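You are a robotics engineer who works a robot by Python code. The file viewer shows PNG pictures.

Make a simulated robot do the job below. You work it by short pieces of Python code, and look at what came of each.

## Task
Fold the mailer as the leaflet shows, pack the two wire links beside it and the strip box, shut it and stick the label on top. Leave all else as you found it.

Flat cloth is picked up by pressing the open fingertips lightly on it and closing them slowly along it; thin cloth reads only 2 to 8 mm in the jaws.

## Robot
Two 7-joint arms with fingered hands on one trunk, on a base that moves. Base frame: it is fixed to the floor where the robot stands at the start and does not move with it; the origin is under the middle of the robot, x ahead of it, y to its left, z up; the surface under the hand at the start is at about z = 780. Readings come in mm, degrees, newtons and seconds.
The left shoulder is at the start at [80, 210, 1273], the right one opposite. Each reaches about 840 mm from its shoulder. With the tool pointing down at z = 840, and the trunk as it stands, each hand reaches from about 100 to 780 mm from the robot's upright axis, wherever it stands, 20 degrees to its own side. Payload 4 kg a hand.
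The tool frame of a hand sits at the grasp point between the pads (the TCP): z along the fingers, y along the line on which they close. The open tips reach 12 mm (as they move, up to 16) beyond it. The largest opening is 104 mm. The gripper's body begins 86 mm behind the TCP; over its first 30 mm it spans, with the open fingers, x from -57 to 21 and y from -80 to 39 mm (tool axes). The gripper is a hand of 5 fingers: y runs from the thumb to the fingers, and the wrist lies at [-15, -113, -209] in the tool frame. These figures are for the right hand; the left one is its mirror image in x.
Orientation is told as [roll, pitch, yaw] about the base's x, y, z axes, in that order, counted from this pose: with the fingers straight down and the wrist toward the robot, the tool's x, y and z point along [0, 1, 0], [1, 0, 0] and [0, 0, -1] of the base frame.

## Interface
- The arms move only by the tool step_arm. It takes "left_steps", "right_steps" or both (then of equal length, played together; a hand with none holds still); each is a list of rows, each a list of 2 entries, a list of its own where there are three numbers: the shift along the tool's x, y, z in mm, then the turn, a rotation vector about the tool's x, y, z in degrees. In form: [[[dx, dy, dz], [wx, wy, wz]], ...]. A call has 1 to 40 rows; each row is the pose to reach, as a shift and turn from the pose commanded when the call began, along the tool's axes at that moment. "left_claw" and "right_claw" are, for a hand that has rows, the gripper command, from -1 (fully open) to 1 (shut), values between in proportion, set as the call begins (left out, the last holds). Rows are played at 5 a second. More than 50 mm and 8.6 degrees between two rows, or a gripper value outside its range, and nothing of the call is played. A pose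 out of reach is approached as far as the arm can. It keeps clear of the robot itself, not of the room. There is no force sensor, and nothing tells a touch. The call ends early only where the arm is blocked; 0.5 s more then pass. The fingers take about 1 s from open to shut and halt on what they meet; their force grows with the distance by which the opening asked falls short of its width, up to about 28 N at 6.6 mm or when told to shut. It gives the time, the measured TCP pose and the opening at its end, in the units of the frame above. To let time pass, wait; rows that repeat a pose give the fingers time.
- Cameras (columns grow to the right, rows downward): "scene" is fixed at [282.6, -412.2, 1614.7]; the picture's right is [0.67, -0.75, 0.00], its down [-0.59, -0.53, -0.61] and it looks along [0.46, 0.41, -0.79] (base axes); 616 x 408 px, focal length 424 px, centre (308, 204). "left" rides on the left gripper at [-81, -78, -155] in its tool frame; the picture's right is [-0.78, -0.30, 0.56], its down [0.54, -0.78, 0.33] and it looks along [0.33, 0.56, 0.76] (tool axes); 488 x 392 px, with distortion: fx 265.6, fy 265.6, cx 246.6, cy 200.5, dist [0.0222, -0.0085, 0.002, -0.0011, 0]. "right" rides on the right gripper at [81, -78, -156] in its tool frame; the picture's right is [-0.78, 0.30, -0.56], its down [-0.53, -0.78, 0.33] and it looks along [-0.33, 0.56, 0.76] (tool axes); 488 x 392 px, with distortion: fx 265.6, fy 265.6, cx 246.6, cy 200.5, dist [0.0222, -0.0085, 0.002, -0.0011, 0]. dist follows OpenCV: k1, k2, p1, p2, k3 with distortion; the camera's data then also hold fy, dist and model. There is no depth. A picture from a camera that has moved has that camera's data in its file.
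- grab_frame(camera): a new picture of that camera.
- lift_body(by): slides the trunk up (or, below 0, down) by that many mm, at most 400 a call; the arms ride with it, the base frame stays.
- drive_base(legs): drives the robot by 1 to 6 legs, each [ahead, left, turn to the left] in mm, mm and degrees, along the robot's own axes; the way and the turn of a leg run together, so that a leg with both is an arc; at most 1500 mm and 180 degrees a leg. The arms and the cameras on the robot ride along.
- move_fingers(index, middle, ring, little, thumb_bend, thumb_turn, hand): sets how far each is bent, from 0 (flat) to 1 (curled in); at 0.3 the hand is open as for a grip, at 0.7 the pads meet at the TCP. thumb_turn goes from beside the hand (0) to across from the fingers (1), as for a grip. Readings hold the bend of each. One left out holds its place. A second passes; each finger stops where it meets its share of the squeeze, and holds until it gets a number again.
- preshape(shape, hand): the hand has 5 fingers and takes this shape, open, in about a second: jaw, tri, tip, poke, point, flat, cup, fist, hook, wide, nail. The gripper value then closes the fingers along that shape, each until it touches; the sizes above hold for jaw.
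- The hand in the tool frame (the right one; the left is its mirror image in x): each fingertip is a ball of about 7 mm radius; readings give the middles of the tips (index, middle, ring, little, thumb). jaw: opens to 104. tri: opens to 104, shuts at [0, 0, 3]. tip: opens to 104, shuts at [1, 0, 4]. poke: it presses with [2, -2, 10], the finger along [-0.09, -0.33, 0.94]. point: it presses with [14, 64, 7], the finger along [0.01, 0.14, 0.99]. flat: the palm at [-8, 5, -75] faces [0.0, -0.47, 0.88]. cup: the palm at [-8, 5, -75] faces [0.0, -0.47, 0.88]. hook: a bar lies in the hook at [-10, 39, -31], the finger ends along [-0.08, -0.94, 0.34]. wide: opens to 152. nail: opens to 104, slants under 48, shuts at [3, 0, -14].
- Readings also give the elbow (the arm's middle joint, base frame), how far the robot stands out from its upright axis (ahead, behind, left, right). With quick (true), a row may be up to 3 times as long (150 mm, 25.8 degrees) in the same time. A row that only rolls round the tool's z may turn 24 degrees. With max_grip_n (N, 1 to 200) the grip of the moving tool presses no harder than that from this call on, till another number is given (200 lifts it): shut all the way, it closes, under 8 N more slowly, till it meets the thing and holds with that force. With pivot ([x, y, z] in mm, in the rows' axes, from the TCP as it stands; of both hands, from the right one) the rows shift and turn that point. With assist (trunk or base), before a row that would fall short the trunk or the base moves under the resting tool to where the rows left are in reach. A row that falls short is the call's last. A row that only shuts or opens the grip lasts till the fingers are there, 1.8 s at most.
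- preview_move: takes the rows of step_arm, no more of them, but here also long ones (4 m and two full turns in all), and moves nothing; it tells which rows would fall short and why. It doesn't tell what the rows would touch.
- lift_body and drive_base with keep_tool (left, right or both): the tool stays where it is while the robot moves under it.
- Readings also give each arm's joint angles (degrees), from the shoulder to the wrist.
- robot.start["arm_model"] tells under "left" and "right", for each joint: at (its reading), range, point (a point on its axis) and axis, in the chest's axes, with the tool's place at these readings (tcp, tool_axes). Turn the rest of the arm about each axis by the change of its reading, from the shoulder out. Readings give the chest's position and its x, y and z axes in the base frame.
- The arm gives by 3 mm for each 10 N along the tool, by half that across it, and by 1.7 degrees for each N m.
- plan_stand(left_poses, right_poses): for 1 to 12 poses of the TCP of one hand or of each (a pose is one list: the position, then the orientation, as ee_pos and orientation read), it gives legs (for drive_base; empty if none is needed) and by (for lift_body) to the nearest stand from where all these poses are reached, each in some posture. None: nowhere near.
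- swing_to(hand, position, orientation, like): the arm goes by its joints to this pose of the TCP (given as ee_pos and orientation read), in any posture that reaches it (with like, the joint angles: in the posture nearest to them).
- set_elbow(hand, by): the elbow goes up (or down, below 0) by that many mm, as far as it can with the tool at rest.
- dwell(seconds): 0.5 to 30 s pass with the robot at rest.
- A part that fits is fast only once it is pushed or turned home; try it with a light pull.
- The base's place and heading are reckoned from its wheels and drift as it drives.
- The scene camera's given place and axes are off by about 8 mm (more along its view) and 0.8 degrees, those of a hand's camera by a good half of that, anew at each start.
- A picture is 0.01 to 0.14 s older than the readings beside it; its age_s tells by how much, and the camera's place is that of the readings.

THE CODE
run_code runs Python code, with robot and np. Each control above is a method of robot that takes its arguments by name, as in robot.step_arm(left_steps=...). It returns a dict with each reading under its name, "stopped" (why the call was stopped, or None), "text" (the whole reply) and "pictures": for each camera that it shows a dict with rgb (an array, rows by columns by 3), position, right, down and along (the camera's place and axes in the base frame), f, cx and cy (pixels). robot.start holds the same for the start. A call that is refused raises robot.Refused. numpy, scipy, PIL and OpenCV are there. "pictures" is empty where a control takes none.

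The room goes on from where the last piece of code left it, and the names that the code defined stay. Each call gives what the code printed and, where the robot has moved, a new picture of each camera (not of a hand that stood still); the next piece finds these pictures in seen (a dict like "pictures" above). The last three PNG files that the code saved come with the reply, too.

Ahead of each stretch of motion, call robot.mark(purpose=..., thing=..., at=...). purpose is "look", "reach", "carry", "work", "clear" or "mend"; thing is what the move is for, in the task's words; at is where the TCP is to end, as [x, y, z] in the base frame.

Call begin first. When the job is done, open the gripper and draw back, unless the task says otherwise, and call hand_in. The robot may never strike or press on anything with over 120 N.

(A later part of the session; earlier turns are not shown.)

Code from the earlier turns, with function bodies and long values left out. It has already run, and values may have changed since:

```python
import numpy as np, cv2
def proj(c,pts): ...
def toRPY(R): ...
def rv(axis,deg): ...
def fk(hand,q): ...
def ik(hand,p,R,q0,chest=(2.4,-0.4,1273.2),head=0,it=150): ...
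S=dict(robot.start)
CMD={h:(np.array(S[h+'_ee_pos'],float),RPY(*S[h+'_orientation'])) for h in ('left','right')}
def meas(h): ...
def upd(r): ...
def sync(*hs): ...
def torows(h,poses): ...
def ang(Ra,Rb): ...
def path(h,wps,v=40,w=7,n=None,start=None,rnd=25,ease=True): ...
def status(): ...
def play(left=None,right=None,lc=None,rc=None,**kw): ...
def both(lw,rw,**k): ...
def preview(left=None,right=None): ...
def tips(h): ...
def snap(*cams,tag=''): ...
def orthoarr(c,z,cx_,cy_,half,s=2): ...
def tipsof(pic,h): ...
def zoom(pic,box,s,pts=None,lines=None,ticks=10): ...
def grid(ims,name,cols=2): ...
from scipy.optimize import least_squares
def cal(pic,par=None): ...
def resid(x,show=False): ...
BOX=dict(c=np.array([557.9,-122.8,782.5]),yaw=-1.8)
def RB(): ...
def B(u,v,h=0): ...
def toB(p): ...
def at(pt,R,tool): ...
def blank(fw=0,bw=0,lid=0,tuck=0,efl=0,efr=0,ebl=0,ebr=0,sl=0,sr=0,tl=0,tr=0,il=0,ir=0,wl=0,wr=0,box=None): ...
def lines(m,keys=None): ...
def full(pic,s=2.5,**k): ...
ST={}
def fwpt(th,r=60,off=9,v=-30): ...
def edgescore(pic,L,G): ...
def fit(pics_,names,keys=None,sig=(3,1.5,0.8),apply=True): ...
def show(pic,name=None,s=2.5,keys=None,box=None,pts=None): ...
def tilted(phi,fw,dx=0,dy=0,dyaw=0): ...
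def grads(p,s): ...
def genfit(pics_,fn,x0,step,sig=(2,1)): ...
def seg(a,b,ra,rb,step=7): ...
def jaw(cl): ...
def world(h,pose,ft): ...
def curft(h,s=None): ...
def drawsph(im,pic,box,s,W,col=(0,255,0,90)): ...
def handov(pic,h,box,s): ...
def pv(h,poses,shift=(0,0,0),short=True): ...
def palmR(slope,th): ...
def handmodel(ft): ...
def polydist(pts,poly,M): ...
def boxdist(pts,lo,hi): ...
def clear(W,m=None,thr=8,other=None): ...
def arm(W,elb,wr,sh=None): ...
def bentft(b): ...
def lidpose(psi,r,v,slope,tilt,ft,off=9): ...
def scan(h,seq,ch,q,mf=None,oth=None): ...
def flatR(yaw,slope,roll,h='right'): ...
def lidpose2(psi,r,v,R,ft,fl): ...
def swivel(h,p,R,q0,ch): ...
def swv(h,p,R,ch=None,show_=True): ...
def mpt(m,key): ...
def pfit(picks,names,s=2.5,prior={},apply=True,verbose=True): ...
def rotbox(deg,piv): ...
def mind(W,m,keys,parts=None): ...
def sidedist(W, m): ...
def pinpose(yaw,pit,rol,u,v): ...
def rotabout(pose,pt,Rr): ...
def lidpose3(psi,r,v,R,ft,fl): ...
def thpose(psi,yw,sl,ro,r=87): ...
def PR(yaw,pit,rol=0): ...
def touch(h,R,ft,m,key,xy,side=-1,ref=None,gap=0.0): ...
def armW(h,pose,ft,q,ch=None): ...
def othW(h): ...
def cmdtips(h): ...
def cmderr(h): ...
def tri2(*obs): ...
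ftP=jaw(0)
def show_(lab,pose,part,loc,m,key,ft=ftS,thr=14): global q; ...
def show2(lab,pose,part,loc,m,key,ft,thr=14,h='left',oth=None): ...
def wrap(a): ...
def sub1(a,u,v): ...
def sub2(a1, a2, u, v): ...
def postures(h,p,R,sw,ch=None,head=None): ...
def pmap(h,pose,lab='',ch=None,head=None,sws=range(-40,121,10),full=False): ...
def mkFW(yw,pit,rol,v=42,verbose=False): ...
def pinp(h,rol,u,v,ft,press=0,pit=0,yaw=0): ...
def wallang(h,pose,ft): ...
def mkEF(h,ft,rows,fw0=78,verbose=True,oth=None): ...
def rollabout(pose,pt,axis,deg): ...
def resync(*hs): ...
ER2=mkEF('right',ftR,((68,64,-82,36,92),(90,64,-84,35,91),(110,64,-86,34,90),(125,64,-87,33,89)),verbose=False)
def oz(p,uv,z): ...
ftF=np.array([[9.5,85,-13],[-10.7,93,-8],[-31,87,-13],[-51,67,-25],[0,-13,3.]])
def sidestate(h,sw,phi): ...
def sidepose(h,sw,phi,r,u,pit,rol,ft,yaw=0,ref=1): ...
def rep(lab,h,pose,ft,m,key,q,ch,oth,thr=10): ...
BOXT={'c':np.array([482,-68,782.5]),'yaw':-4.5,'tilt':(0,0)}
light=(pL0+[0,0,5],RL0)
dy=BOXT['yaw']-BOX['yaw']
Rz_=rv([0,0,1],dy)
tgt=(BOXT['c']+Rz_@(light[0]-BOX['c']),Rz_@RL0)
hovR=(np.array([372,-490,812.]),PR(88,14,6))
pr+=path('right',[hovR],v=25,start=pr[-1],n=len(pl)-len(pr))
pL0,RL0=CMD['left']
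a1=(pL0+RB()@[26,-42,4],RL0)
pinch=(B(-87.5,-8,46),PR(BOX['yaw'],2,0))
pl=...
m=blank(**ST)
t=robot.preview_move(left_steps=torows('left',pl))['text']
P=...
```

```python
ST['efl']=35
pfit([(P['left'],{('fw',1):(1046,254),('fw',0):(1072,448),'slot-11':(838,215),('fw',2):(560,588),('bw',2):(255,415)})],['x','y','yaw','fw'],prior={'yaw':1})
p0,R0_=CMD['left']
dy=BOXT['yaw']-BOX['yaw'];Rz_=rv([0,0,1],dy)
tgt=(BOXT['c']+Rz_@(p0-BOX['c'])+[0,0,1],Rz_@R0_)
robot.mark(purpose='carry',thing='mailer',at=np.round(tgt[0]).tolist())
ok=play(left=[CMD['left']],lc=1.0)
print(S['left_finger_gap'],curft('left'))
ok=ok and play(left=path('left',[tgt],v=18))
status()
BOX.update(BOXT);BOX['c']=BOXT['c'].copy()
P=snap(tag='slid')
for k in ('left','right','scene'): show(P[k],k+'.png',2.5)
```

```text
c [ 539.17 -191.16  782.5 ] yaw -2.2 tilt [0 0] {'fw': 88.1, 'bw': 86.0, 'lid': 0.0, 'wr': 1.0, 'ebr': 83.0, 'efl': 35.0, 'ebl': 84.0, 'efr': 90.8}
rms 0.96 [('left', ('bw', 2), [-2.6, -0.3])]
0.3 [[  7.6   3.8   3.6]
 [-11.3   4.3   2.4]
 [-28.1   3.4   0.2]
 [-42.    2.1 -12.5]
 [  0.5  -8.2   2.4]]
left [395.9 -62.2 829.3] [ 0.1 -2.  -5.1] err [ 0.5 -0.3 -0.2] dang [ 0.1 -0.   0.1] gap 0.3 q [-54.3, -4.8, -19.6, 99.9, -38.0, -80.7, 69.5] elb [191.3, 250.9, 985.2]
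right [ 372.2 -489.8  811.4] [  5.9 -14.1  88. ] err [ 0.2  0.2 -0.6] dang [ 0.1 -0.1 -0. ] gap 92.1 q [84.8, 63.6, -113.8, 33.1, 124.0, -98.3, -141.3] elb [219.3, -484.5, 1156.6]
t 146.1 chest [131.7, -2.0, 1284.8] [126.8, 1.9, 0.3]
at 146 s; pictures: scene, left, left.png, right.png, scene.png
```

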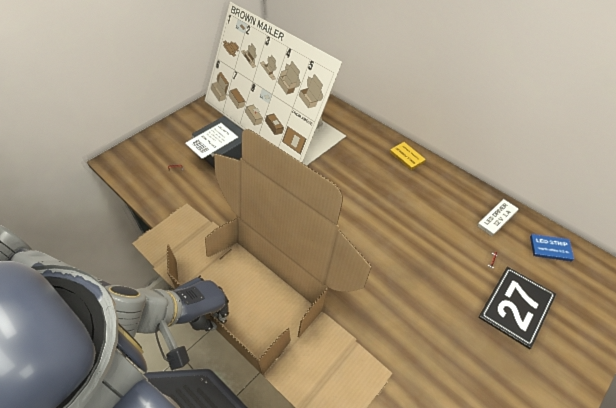

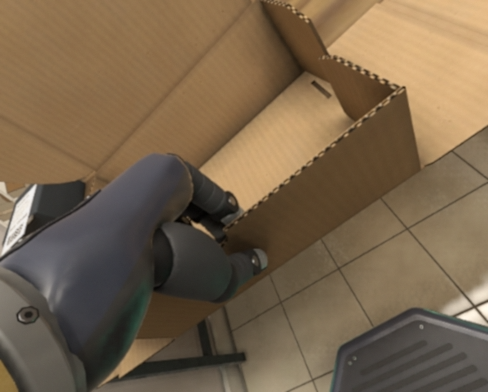

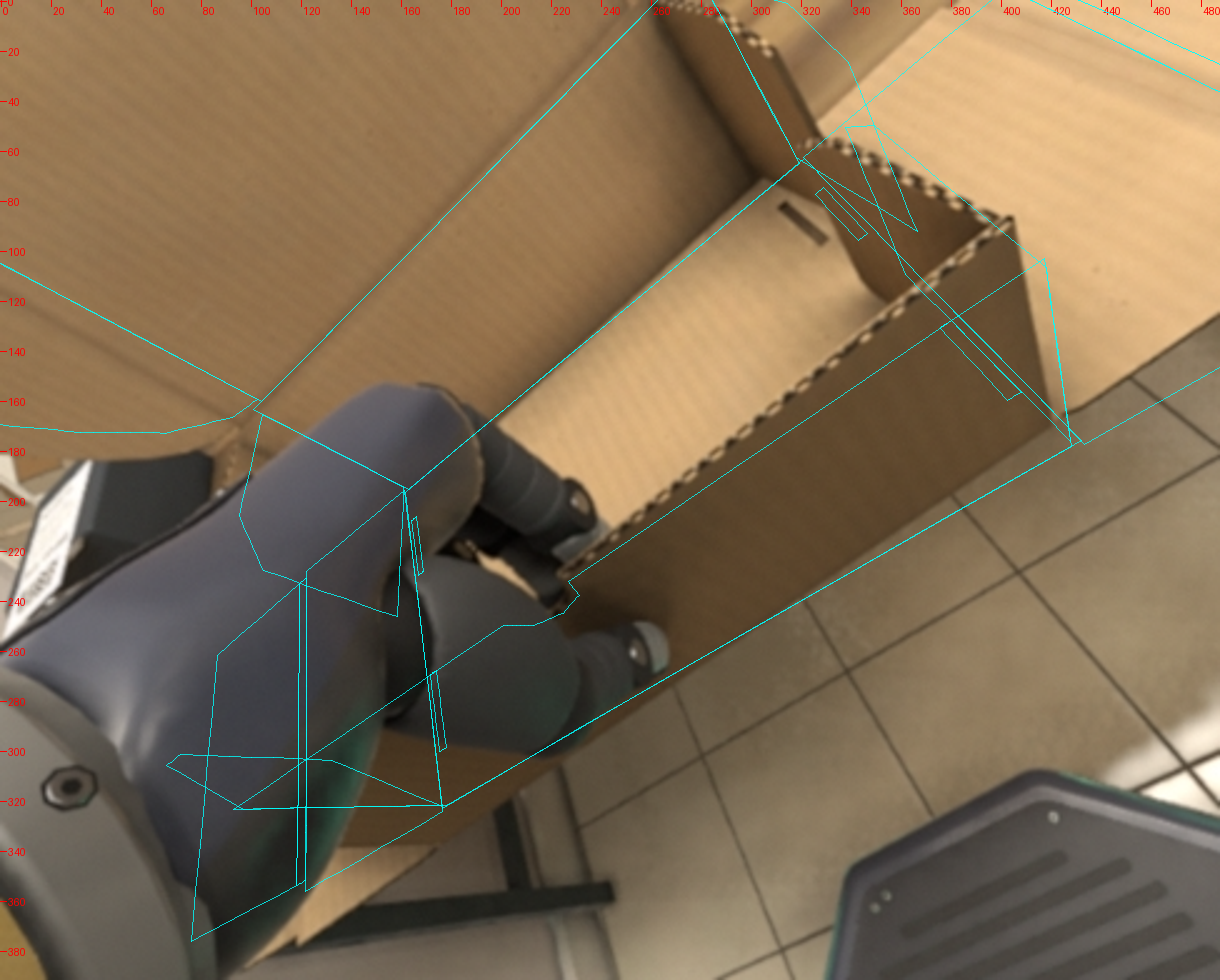

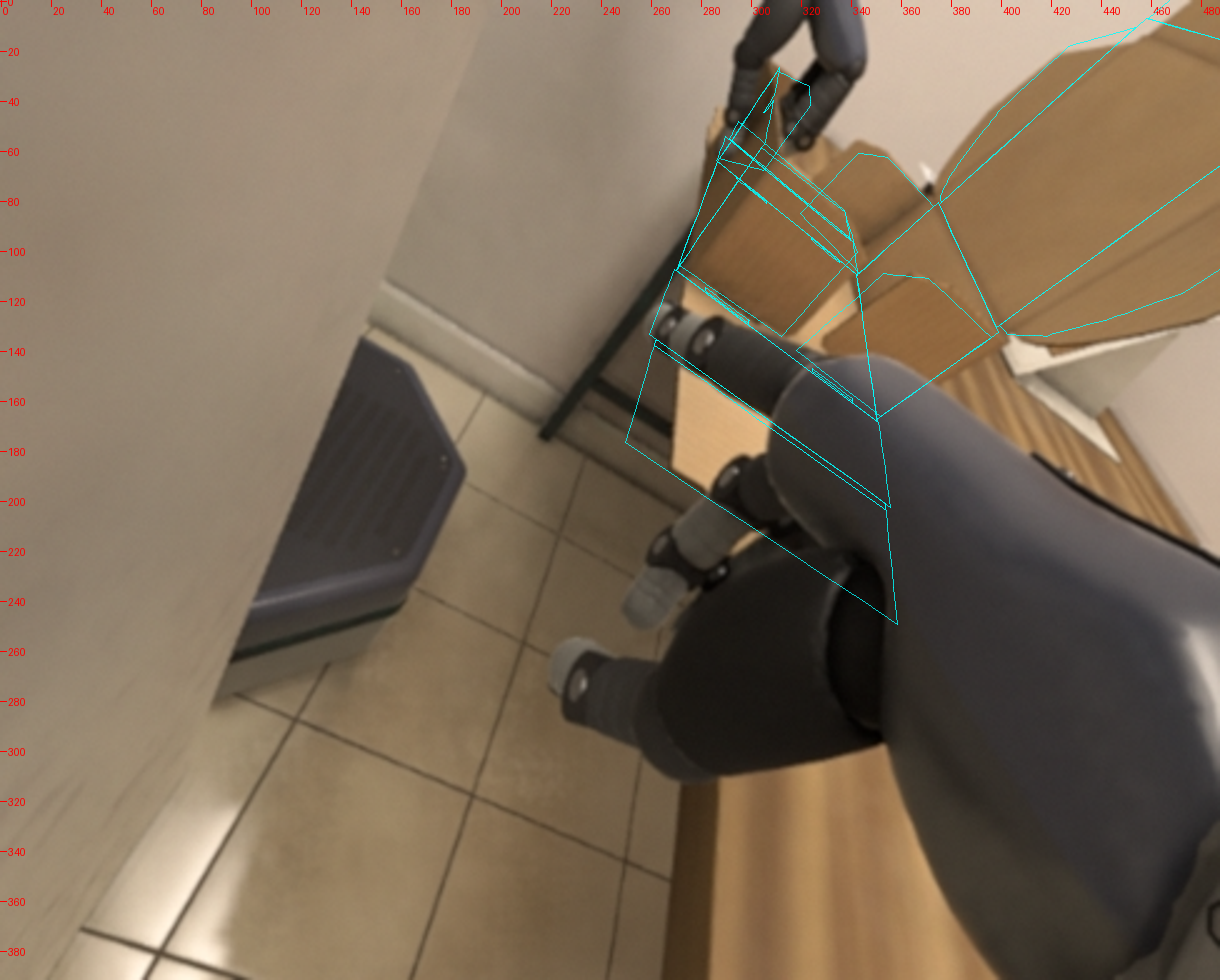

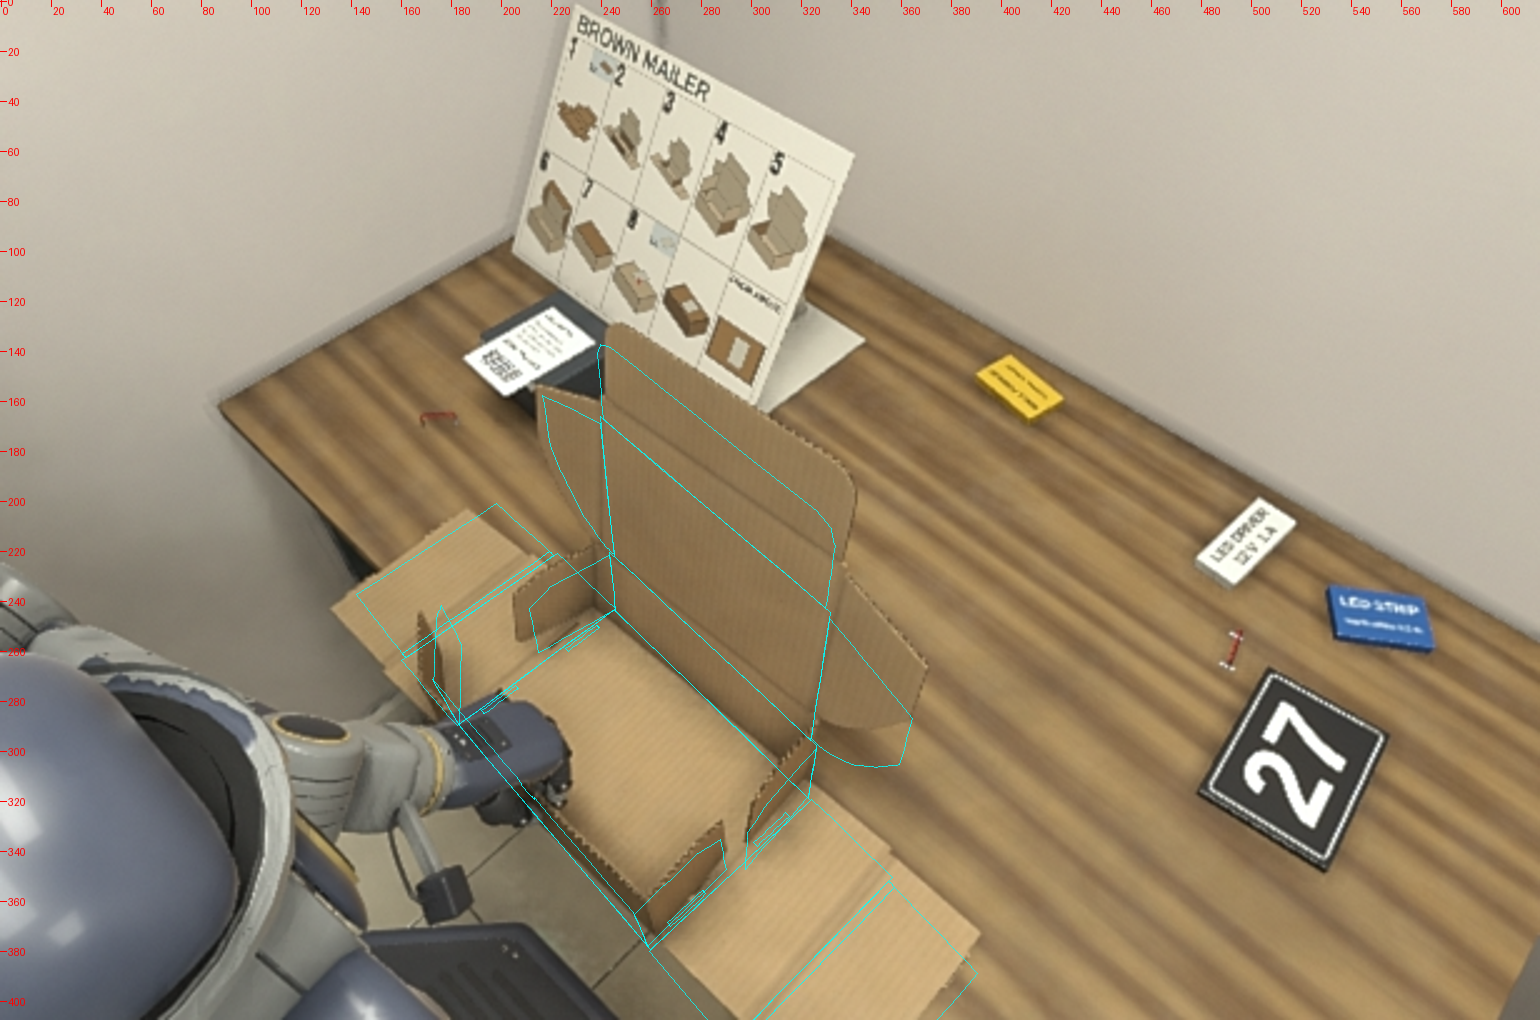

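```python
def pfit2(picks,names,prior={},apply=True):
    """as pfit, with the scene camera free to shift against the robot's frame"""
    global SOFF
    obs=[(cal(p),k,np.array(uv,float)/2.5-.5,p['cam']=='scene') for p,d in picks for k,uv in d.items()]
    def build(x):
        box=dict(BOX);box['c']=BOX['c'].copy();st=dict(ST);tl=list(BOX.get('tilt',(0,0)))
        for n,v in zip(names,x):
            if n in 'xyz': box['c']['xyz'.index(n)]+=v
            elif n=='yaw': box['yaw']+=v
            elif n=='rx': tl[0]+=v
            elif n=='ry': tl[1]+=v
            else: st[n]=st.get(n,0)+v
        box['tilt']=tuple(tl);return box,st
    def f(x):
        box,st=build(x[2:]);m=blank(**st,box=box)
        r=[proj(p,(mpt(m,k)+(np.r_[x[:2],0] if sc else 0))[None])[0]-uv for p,k,uv,sc in obs]
        return np.r_[np.concatenate(r),(x[:2]-SOFF)/4,[x[2+i]/prior.get(n,200) for i,n in enumerate(names)]]
    so=least_squares(f,np.r_[SOFF,np.zeros(len(names))],loss='soft_l1');box,st=build(so.x[2:]);r=so.fun[:2*len(obs)].reshape(-1,2)
    print('c',box['c'],'yaw %.1f'%box['yaw'],'tilt',np.round(box['tilt'],1),'scene off',np.round(so.x[:2],1),{k:round(float(v),1) for k,v in st.items()})
    print('rms',np.sqrt((r**2).mean()).round(2),[(o[0]['cam'],o[1],np.round(e,1).tolist()) for o,e in zip(obs,r) if np.abs(e).max()>2.5])
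    if apply: BOX.update(box);ST.update(st);SOFF=so.x[:2]
SOFF=np.array([0.,4.])
pfit2([(P['left'],{('fw',1):(1011,218),('fw',0):(1052,414),'slot-11':(803,222),('base',3):(765,180),('bw',2):(235,428)}),
       (P['right'],{('ir',1):(672,467),('base',0):(685,282)}),
       (P['scene'],{('il',1):(333,608),('il',2):(467,510),('ir',2):(980,935),('sr',2):(890,850),('wr',5):(926,664),('wl',5):(537,386)})],['x','y','yaw','fw','bw'])
m=blank(**ST);print(m['ir'][:4],m['il'][:4])
```

```text
c [481.94 -62.51 782.5 ] yaw 0.1 tilt [0 0] scene off [-0.4  3.7] {'fw': 89.3, 'bw': 79.9, 'lid': 0.0, 'wr': 1.0, 'ebr': 83.0, 'efl': 35.0, 'ebl': 84.0, 'efr': 90.8}
rms 1.44 [('left', ('base', 3), [2.0, -4.1]), ('right', ('ir', 1), [0.2, 2.8])]
[[ 399.38 -289.57  782.5 ]
 [ 402.55 -376.07  782.5 ]
 [ 562.55 -375.75  782.5 ]
 [ 565.38 -289.25  782.5 ]] [[398.49 164.23 782.5 ]
 [401.32 250.73 782.5 ]
 [561.32 251.05 782.5 ]
 [564.49 164.55 782.5 ]]
at 146 s; pictures: none, as the robot has not moved
```

```python
BOXT={'c':np.array([471,-62,782.5]),'yaw':-2.6,'tilt':(0,0)}
p0,R0_=CMD['left'];Rz_=rv([0,0,1],BOXT['yaw']-BOX['yaw'])
tgt=(BOXT['c']+Rz_@(p0-BOX['c'])-[0,0,1],Rz_@R0_)
robot.mark(purpose='carry',thing='mailer',at=np.round(tgt[0]).tolist())
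ok=play(left=path('left',[tgt],n=3))
BOX.update(BOXT);BOX['c']=BOXT['c'].copy()
hovL=pinp('left',0,20,36,ftP,pit=1,press=-8,yaw=6)
p0,R0_=CMD['left']
pl=[CMD['left']]+path('left',[(p0+[0,0,66],PR(-14,2,0)),(hovL[0]+[-15,0,92],PR(-66,1,0)),(hovL[0]+[0,0,40],hovL[1]),hovL],v=40,w=7.1,rnd=16)
m=blank(**ST);print(len(pl),[clear(world('left',p,ftP),m,thr=5) for p in pl])
robot.mark(purpose='reach',thing='mailer base',at=np.round(hovL[0]).tolist())
ok=ok and play(left=pl,lc=0.0)
status()
P=snap(tag='hover pin')
for k in ('left','right','scene'): show(P[k],k+'.png',2.5)
```

```text
17 ['', '', '', '', '', '', '', '', '', '', '', '', '', '', '', '', '']
left [495.1 -27.2 800.8] [ -0.1  -0.9 -86.5] err [-0.5  0.  -1.6] dang [0.1 0.1 0.1] gap 52.1 q [-31.8, 6.7, 10.6, 84.2, 34.0, -75.8, -69.7] elb [221.5, 201.1, 986.9]
right [ 372.4 -490.   811.6] [  5.9 -14.1  88. ] err [ 0.4  0.  -0.4] dang [ 0.1 -0.1 -0. ] gap 92.4 q [85.0, 63.7, -113.8, 33.3, 123.9, -98.3, -141.3] elb [218.8, -481.6, 1159.4]
t 153.1 chest [133.0, -2.8, 1285.3] [126.8, 1.9, 0.3]
at 153 s; pictures: scene, left, left.png, right.png, scene.png
```

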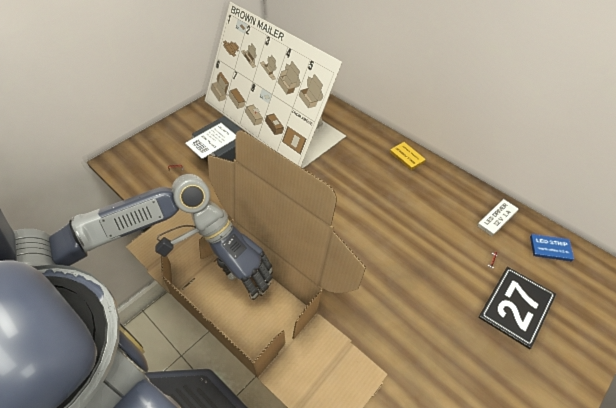

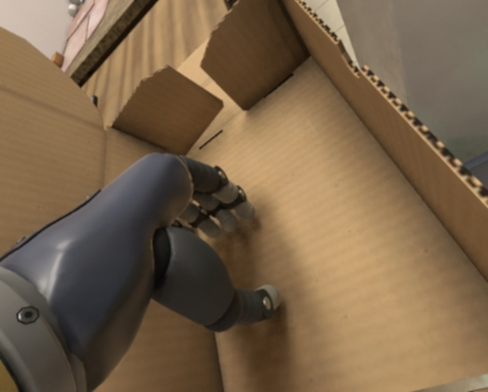

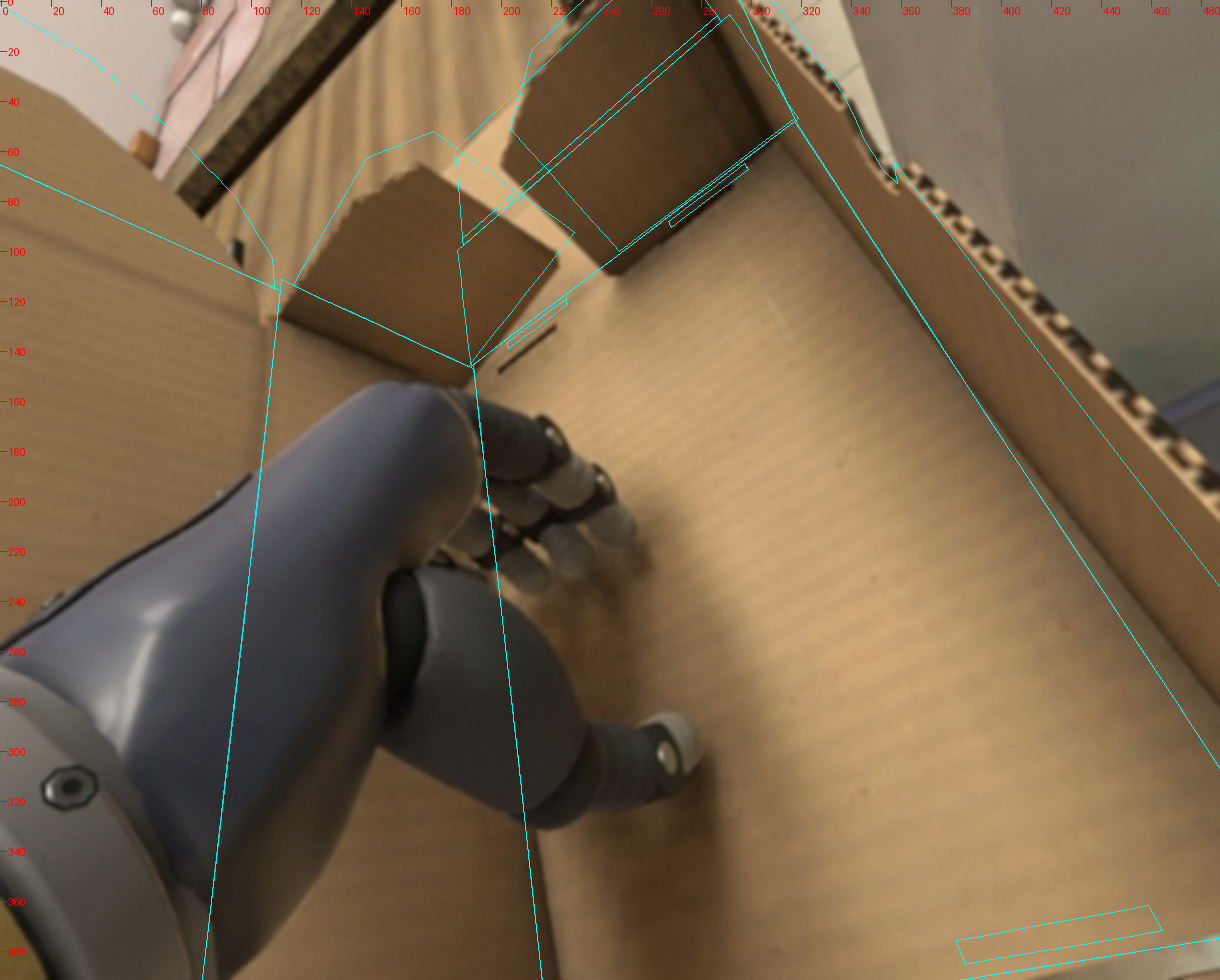

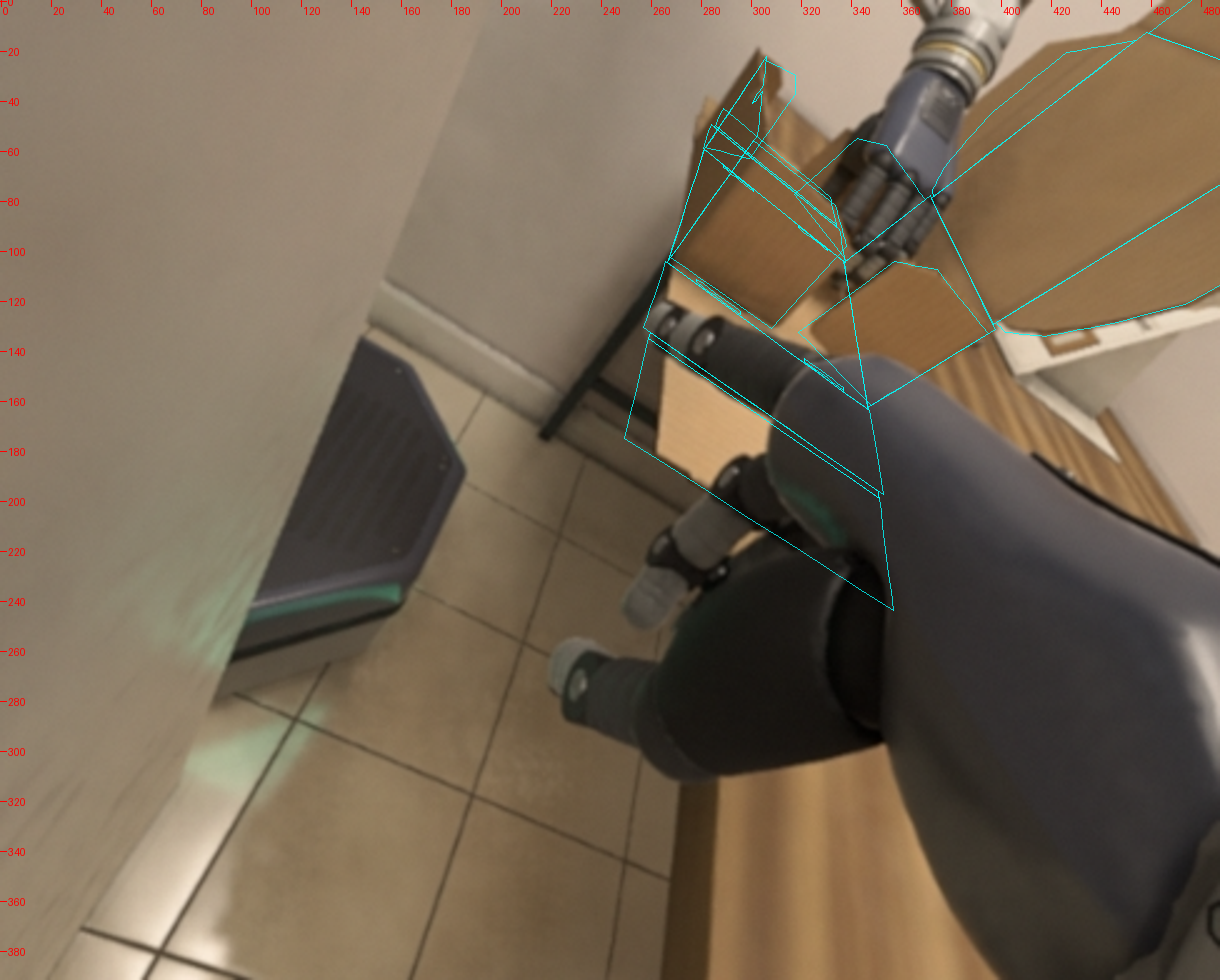

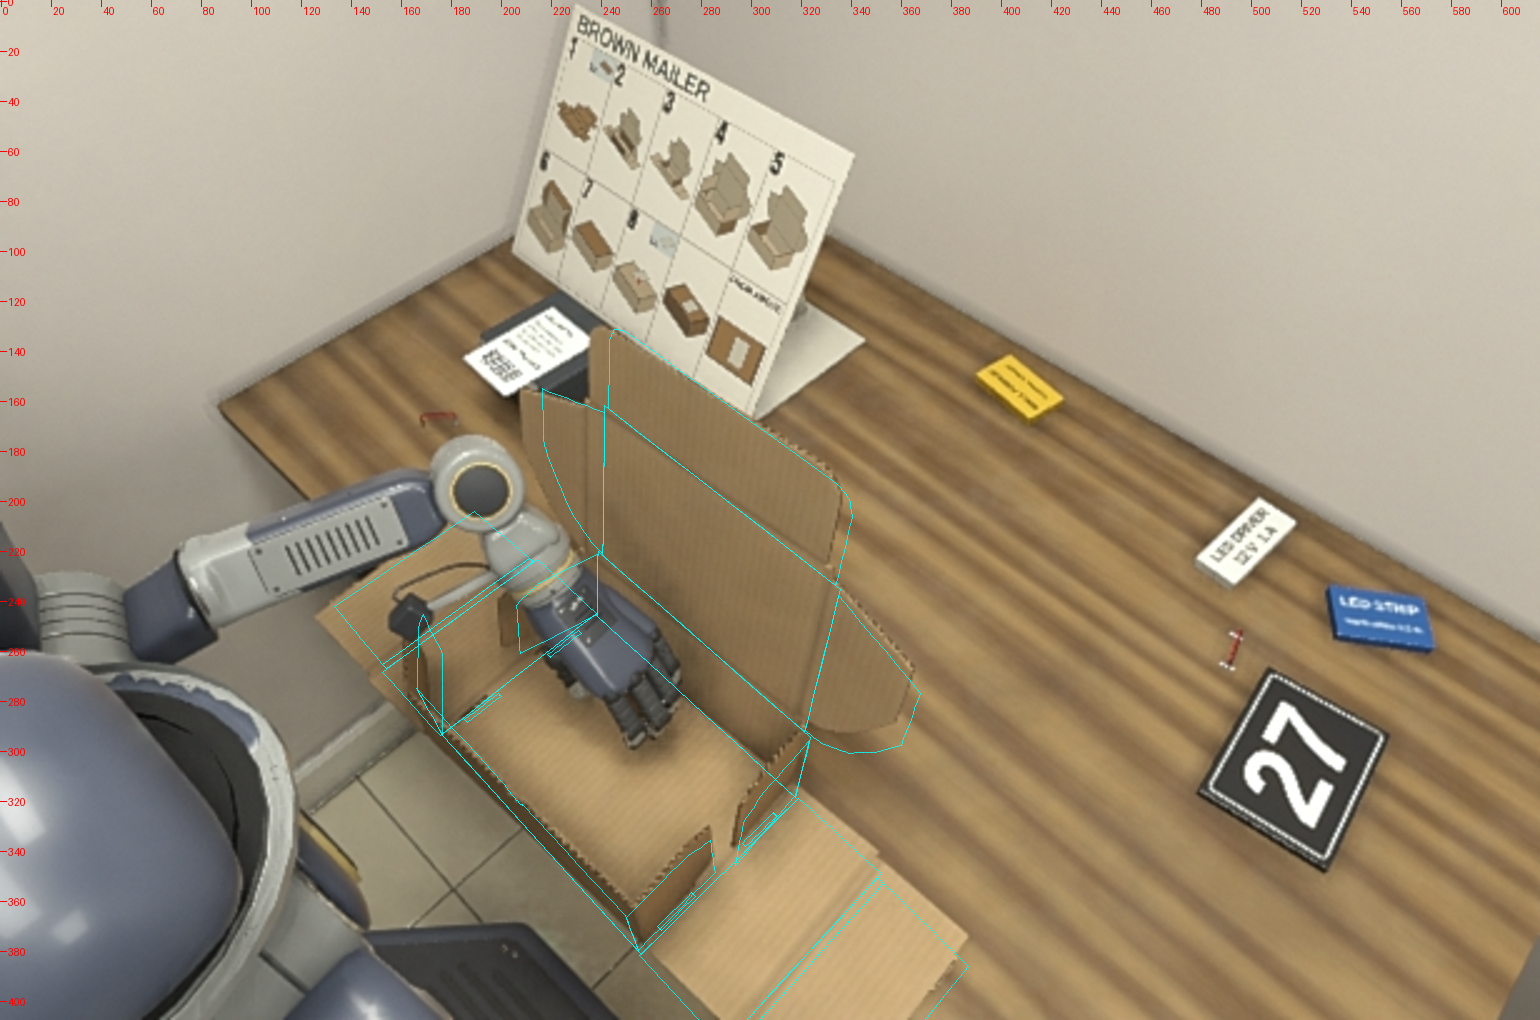

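```python
pfit2([(P['left'],{'slot-11':(527,349),('ebr',1):(560,263),('efr',1):(610,277),('base',0):(780,140),('bw',1):(262,320),('fw',6):(910,168)}),
       (P['right'],{('ir',1):(657,452),('base',0):(672,272)}),
       (P['scene'],{('il',1):(315,616),('ir',2):(968,937),('sr',2):(879,852),('wr',5):(914,665),('wl',5):(522,391),('fw',1):(634,903)})],['x','y','yaw','fw','bw','efr','ebr'])
m=blank(**ST);print(m['ir'][:4],m['il'][:4])
pinLp=pinp('left',0,20,40,ftP,pit=1,press=10,yaw=6);WL=world('left',pinp('left',0,20,40,ftP,pit=1,yaw=6),ftP)
print(clear(WL,m,thr=12))
chD=np.array(S['chest position'])+[0,0,-55]
q=S['right_joint angles']
ent=(np.array([370,-487,733.]),PR(88,14,6))
q=rep('entry','right',ent,ftF,m,'',q,chD,WL,thr=20)
q=rep('in','right',(ent[0]+[0,22,0],ent[1]),ftF,m,'',q,chD,WL,thr=20)
print([np.round(toB(t)) for t in ent[0]+[0,22,0]+ftF@ent[1].T])
```

```text
c [471.42 -53.28 782.5 ] yaw 0.7 tilt [0 0] scene off [-0.6 -0.3] {'fw': 88.9, 'bw': 78.9, 'lid': 0.0, 'wr': 1.0, 'ebr': 86.4, 'efl': 35.0, 'ebl': 84.0, 'efr': 92.2}
rms 1.02 []
[[ 391.18 -281.17  782.5 ]
 [ 395.23 -367.63  782.5 ]
 [ 555.22 -365.68  782.5 ]
 [ 557.17 -279.15  782.5 ]] [[385.67 172.6  782.5 ]
 [387.61 259.13 782.5 ]
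 [547.6  261.07 782.5 ]
 [551.65 174.61 782.5 ]]
index-base 0, index-TABLE2 3, middle-base 0, middle-TABLE2 3, ring-base 4, ring-TABLE2 7, thumb-base -1, thumb-TABLE2 2
entry [ 370. -487.  733.] [  81   60 -113   26  123  -98 -145] 0 [ 235. -474. 1087.] [ 401. -648.  906.] little-TABLE 5, palm-TABLE 16, cam-CABINET 24, fore-CABINET 32
in [ 370. -465.  733.] [  86   60 -114   35  121  -95 -140] 0 [ 215. -476. 1088.] [ 401. -626.  906.] middle-ir 15, ring-ir 17, little-TABLE 5, palm-TABLE 16, cam-CABINET 24, fore-CABINET 25
[array([-111., -331.,  -15.]), array([ -91., -323.,  -20.]), array([ -70., -330.,  -19.]), array([ -50., -353.,  -14.]), array([-107., -422.,  -56.])]
at 153 s; pictures: none, as the robot has not moved
```

```python
robot.mark(purpose='reach',thing='mailer right side wall',at=[373,-450,734])
upd(robot.move_fingers(index=0.13,middle=0.11,ring=0.11,little=0.13,hand='right'))
upd(robot.lift_body(by=-55,keep_tool='left'))
resync();status();print(curft('right'))
ent=(np.array([372,-476,733.]),PR(88,14,6));ins=(np.array([373,-447,733.]),PR(88,14,6))
pr=path('right',[ent,ins],v=14,rnd=8);pl=path('left',[pinLp],n=len(pr))
t=robot.preview_move(left_steps=torows('left',pl),right_steps=torows('right',pr))['text'];print(t)
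P=snap('right',tag='beside flap');show(P['right'],'right.png',pts=tips('right'))
```

```text
left [495.1 -27.1 801. ] [ -0.1  -0.9 -86.4] err [ 0.2 -0.1 -0.3] dang [0.1 0.1 0.2] gap 52.1 q [-34.7, 8.7, 13.9, 92.9, 32.3, -84.8, -64.3] elb [229.8, 190.5, 929.7]
right [ 372.7 -489.5  758.1] [  5.9 -14.2  87.9] err [ 0.7 -0.1  1. ] dang [ 0.2 -0.1 -0.1] gap 79.8 q [84.7, 63.8, -114.5, 33.0, 124.7, -98.1, -141.4] elb [221.4, -481.9, 1104.6]
t 155.7 chest [133.7, -3.1, 1230.2] [126.8, 1.9, 0.3]
[[ 10.8  81.6 -10.3]
 [-11.3  91.   -7.2]
 [-31.1  85.2 -11.9]
 [-47.3  67.  -27.2]
 [  3.1 -12.1   1.9]]
every row is in reach
left fingertips at the last pose, as now bent (base frame): [[492.0, -47.0, 781.0], [509.0, -45.0, 781.0], [525.0, -44.0, 785.0], [541.0, -44.0, 797.0], [490.0, 20.0, 781.0]]
right fingertips at the last pose, as now bent (base frame): [[367.0, -371.0, 763.0], [388.0, -361.0, 761.0], [408.0, -368.0, 762.0], [426.0, -388.0, 771.0], [370.0, -458.0, 729.0]]
at 156 s; pictures: scene, right, right.png
```

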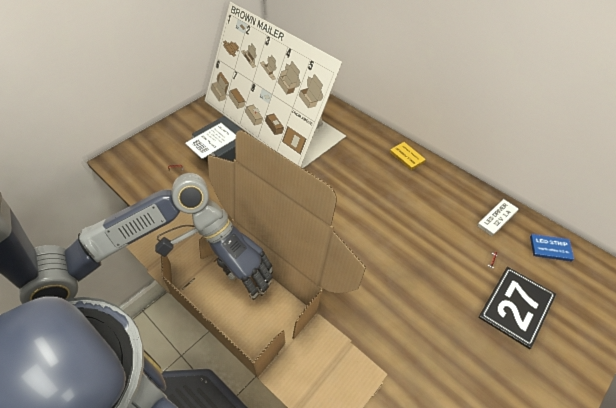

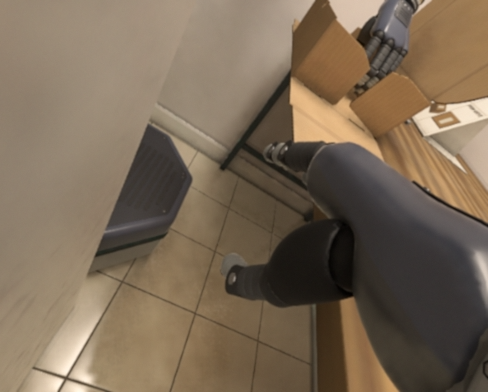

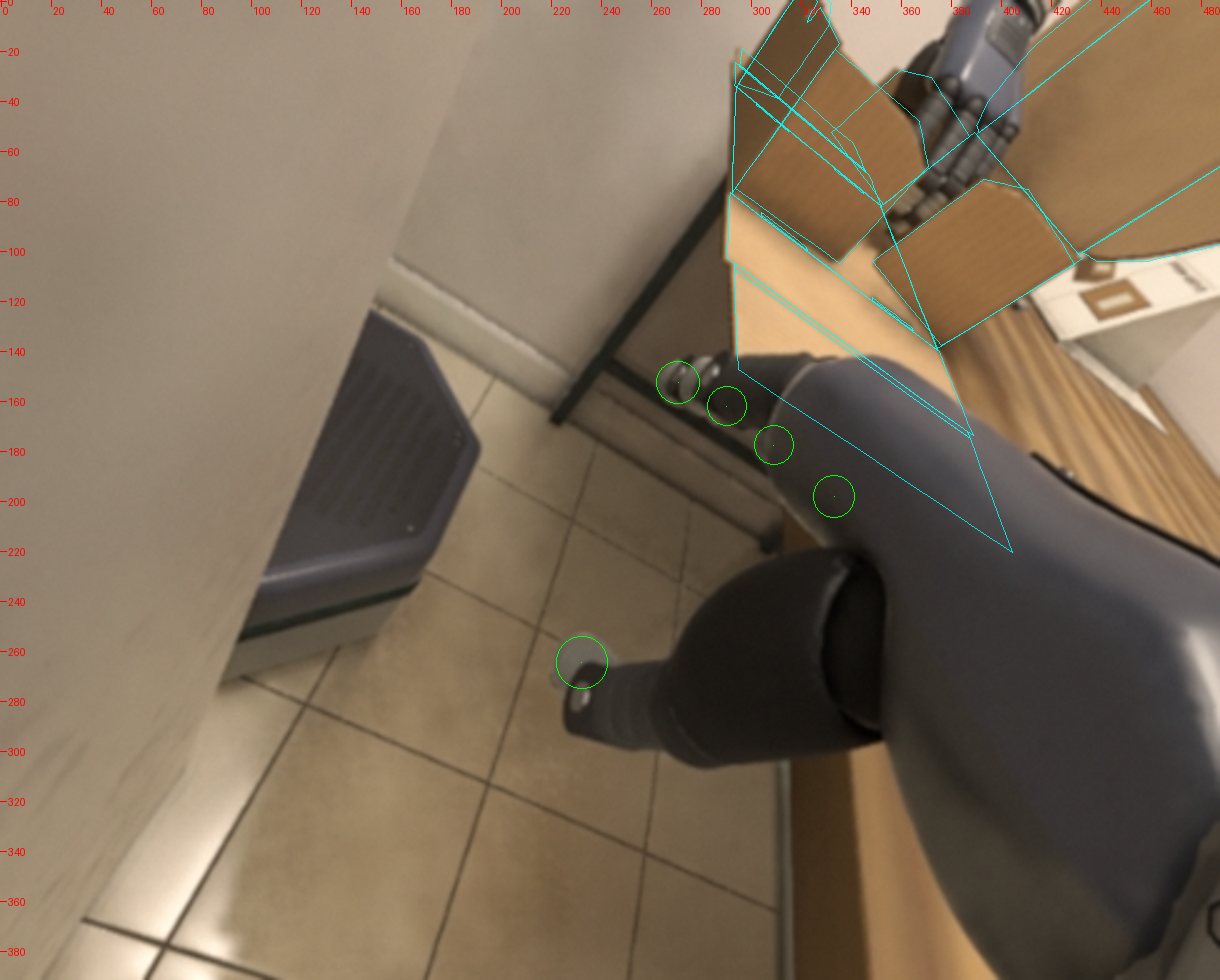

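```python
ftF=curft('right')
ent=(np.array([372,-472,733.]),PR(88,14,6));ins=(np.array([374,-430,734.]),PR(88,14,6))
SR=[];q=S['right_joint angles'];ch=np.array(S['chest position'])
for sw,phi,r,u,pit,rol,yw in ((6,4,64,-62,14,6,3),(16,12,64,-56,14,5,3),(30,20,63,-38,14,4,2),(48,26,62,-20,14,2,1),(68,28,61,-4,14,0,0),(90,30,60,8,14,0,0),(90,55,58,8,14,0,0),(90,80,57,8,14,0,0),(90,102,57,8,12,0,0)):
    pose,part,loc,m=sidepose('right',sw,phi,r,u,pit,rol,ftF,yw,ref=2)
    q=rep('%d/%d %s %s'%(sw,phi,part,np.round(loc)),'right',pose,ftF,m,'ir',q,ch,WL)
    SR.append(pose)
pr=path('right',[ent,ins],v=18,rnd=8);pl=path('left',[pinLp],n=3)
pr2=path('right',SR[:3],v=20,rnd=10,start=ins)
print([clear(world('right',p,ftF),None,thr=4) for p in pr+pr2])
t=robot.preview_move(right_steps=torows('right',pr+pr2+SR[3:]))['text'];print(t[:300])
```

```text
6/4 middle [-78. -95.  -6.] [ 386. -431.  747.] [  86   62 -115   46  121  -92 -135] 0 [ 215. -481. 1097.] [ 433. -588.  920.] little-TABLE -0
16/12 middle [-74. -86. -10.] [ 392. -424.  795.] [  90   68 -116   58  124  -92 -129] 0 [ 196. -494. 1127.] [ 436. -582.  968.] 
30/20 middle [-58. -58.  -8.] [ 409. -398.  842.] [  92   74 -114   70  127  -89 -121] 0 [ 184. -501. 1154.] [ 446. -557. 1016.] 
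48/26 middle [-40. -58.  -8.] [ 425. -359.  880.] [  94   77 -112   82  130  -83 -112] 0 [ 175. -504. 1171.] [ 452. -518. 1055.] 
68/28 middle [-24. -59.  -8.] [ 439. -308.  903.] [  94   78 -111   93  129  -76 -104] 0 [ 174. -505. 1175.] [ 456. -468. 1078.] 
90/30 middle [-12. -61.  -8.] [ 451. -246.  907.] [  90   75 -110  100  125  -68  -94] 0 [ 194. -503. 1159.] [ 468. -406. 1082.] 
90/55 middle [-12. -62.  -8.] [ 450. -222.  892.] [  89   72 -112  102  121  -64  -91] 0 [ 202. -500. 1146.] [ 467. -382. 1067.] 
90/80 middle [-12. -63.  -8.] [ 450. -206.  868.] [  87   68 -115  101  118  -62  -91] 0 [ 209. -494. 1128.] [ 467. -366. 1043.] 
90/102 index [-34. -54.  -9.] [ 450. -202.  847.] [  86   66 -116  100  113  -60  -90] 0 [ 213. -490. 1117.] [ 467. -356. 1028.] 
['', '', '', '', 'little-TABLE 4', 'little-TABLE 1', '', '', '', '', '', '', '']
every row is in reach
right fingertips at the last pose, as now bent (base frame): [[438.0, -125.0, 873.0], [459.0, -114.0, 872.0], [479.0, -121.0, 876.0], [496.0, -140.0, 887.0], [447.0, -213.0, 842.0]]
at 156 s; pictures: scene
```

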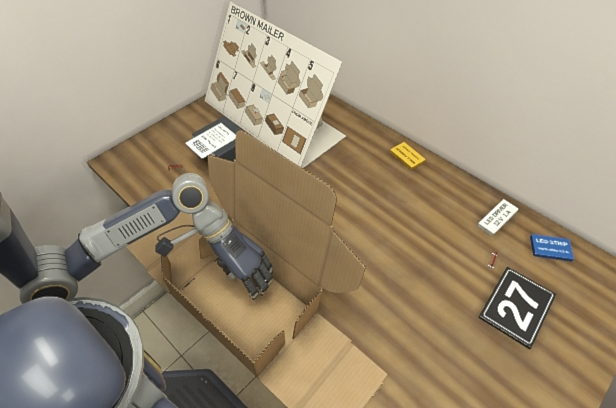

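```python
SR[0]=(SR[0][0]+[-6,0,4],SR[0][1])
pr2=path('right',SR[:3],v=20,rnd=10,start=ins)
ok=play(left=pl,right=pr)
robot.mark(purpose='work',thing='mailer right side wall',at=np.round(SR[5][0]).tolist())
ok=ok and play(right=pr2)
status();print(curft('right'))
P=snap(tag='sr30');ST.update(sidestate('right',30,20))
for k in ('left','right','scene'): show(P[k],k+'.png',2.5)
```

```text
left [496.1 -15.3 794.9] [  0.5  -1.2 -83.3] err [ 2.1 -2.2 10.5] dang [-0.1 -0.5  0. ] gap 40.2 q [-33.9, 6.2, 14.6, 94.6, 32.5, -82.8, -63.6] elb [217.5, 198.7, 925.7]
right [ 406.1 -397.9  843.5] [  4.  -14.   92.8] err [-2.5  0.3  1.1] dang [ 0.  -0.   0.1] gap 80.5 q [93.4, 73.4, -112.6, 71.3, 125.8, -89.8, -119.3] elb [178.8, -497.7, 1147.2]
t 159.3 chest [130.8, -3.0, 1224.5] [126.8, 2.0, 0.3]
[[  9.   80.6 -10. ]
 [ -9.6  90.1  -6. ]
 [-33.3  81.9 -10.4]
 [-47.3  67.  -27.2]
 [  1.8 -13.5   3.6]]
at 160 s; pictures: scene, right, left, left.png, right.png, scene.png
```

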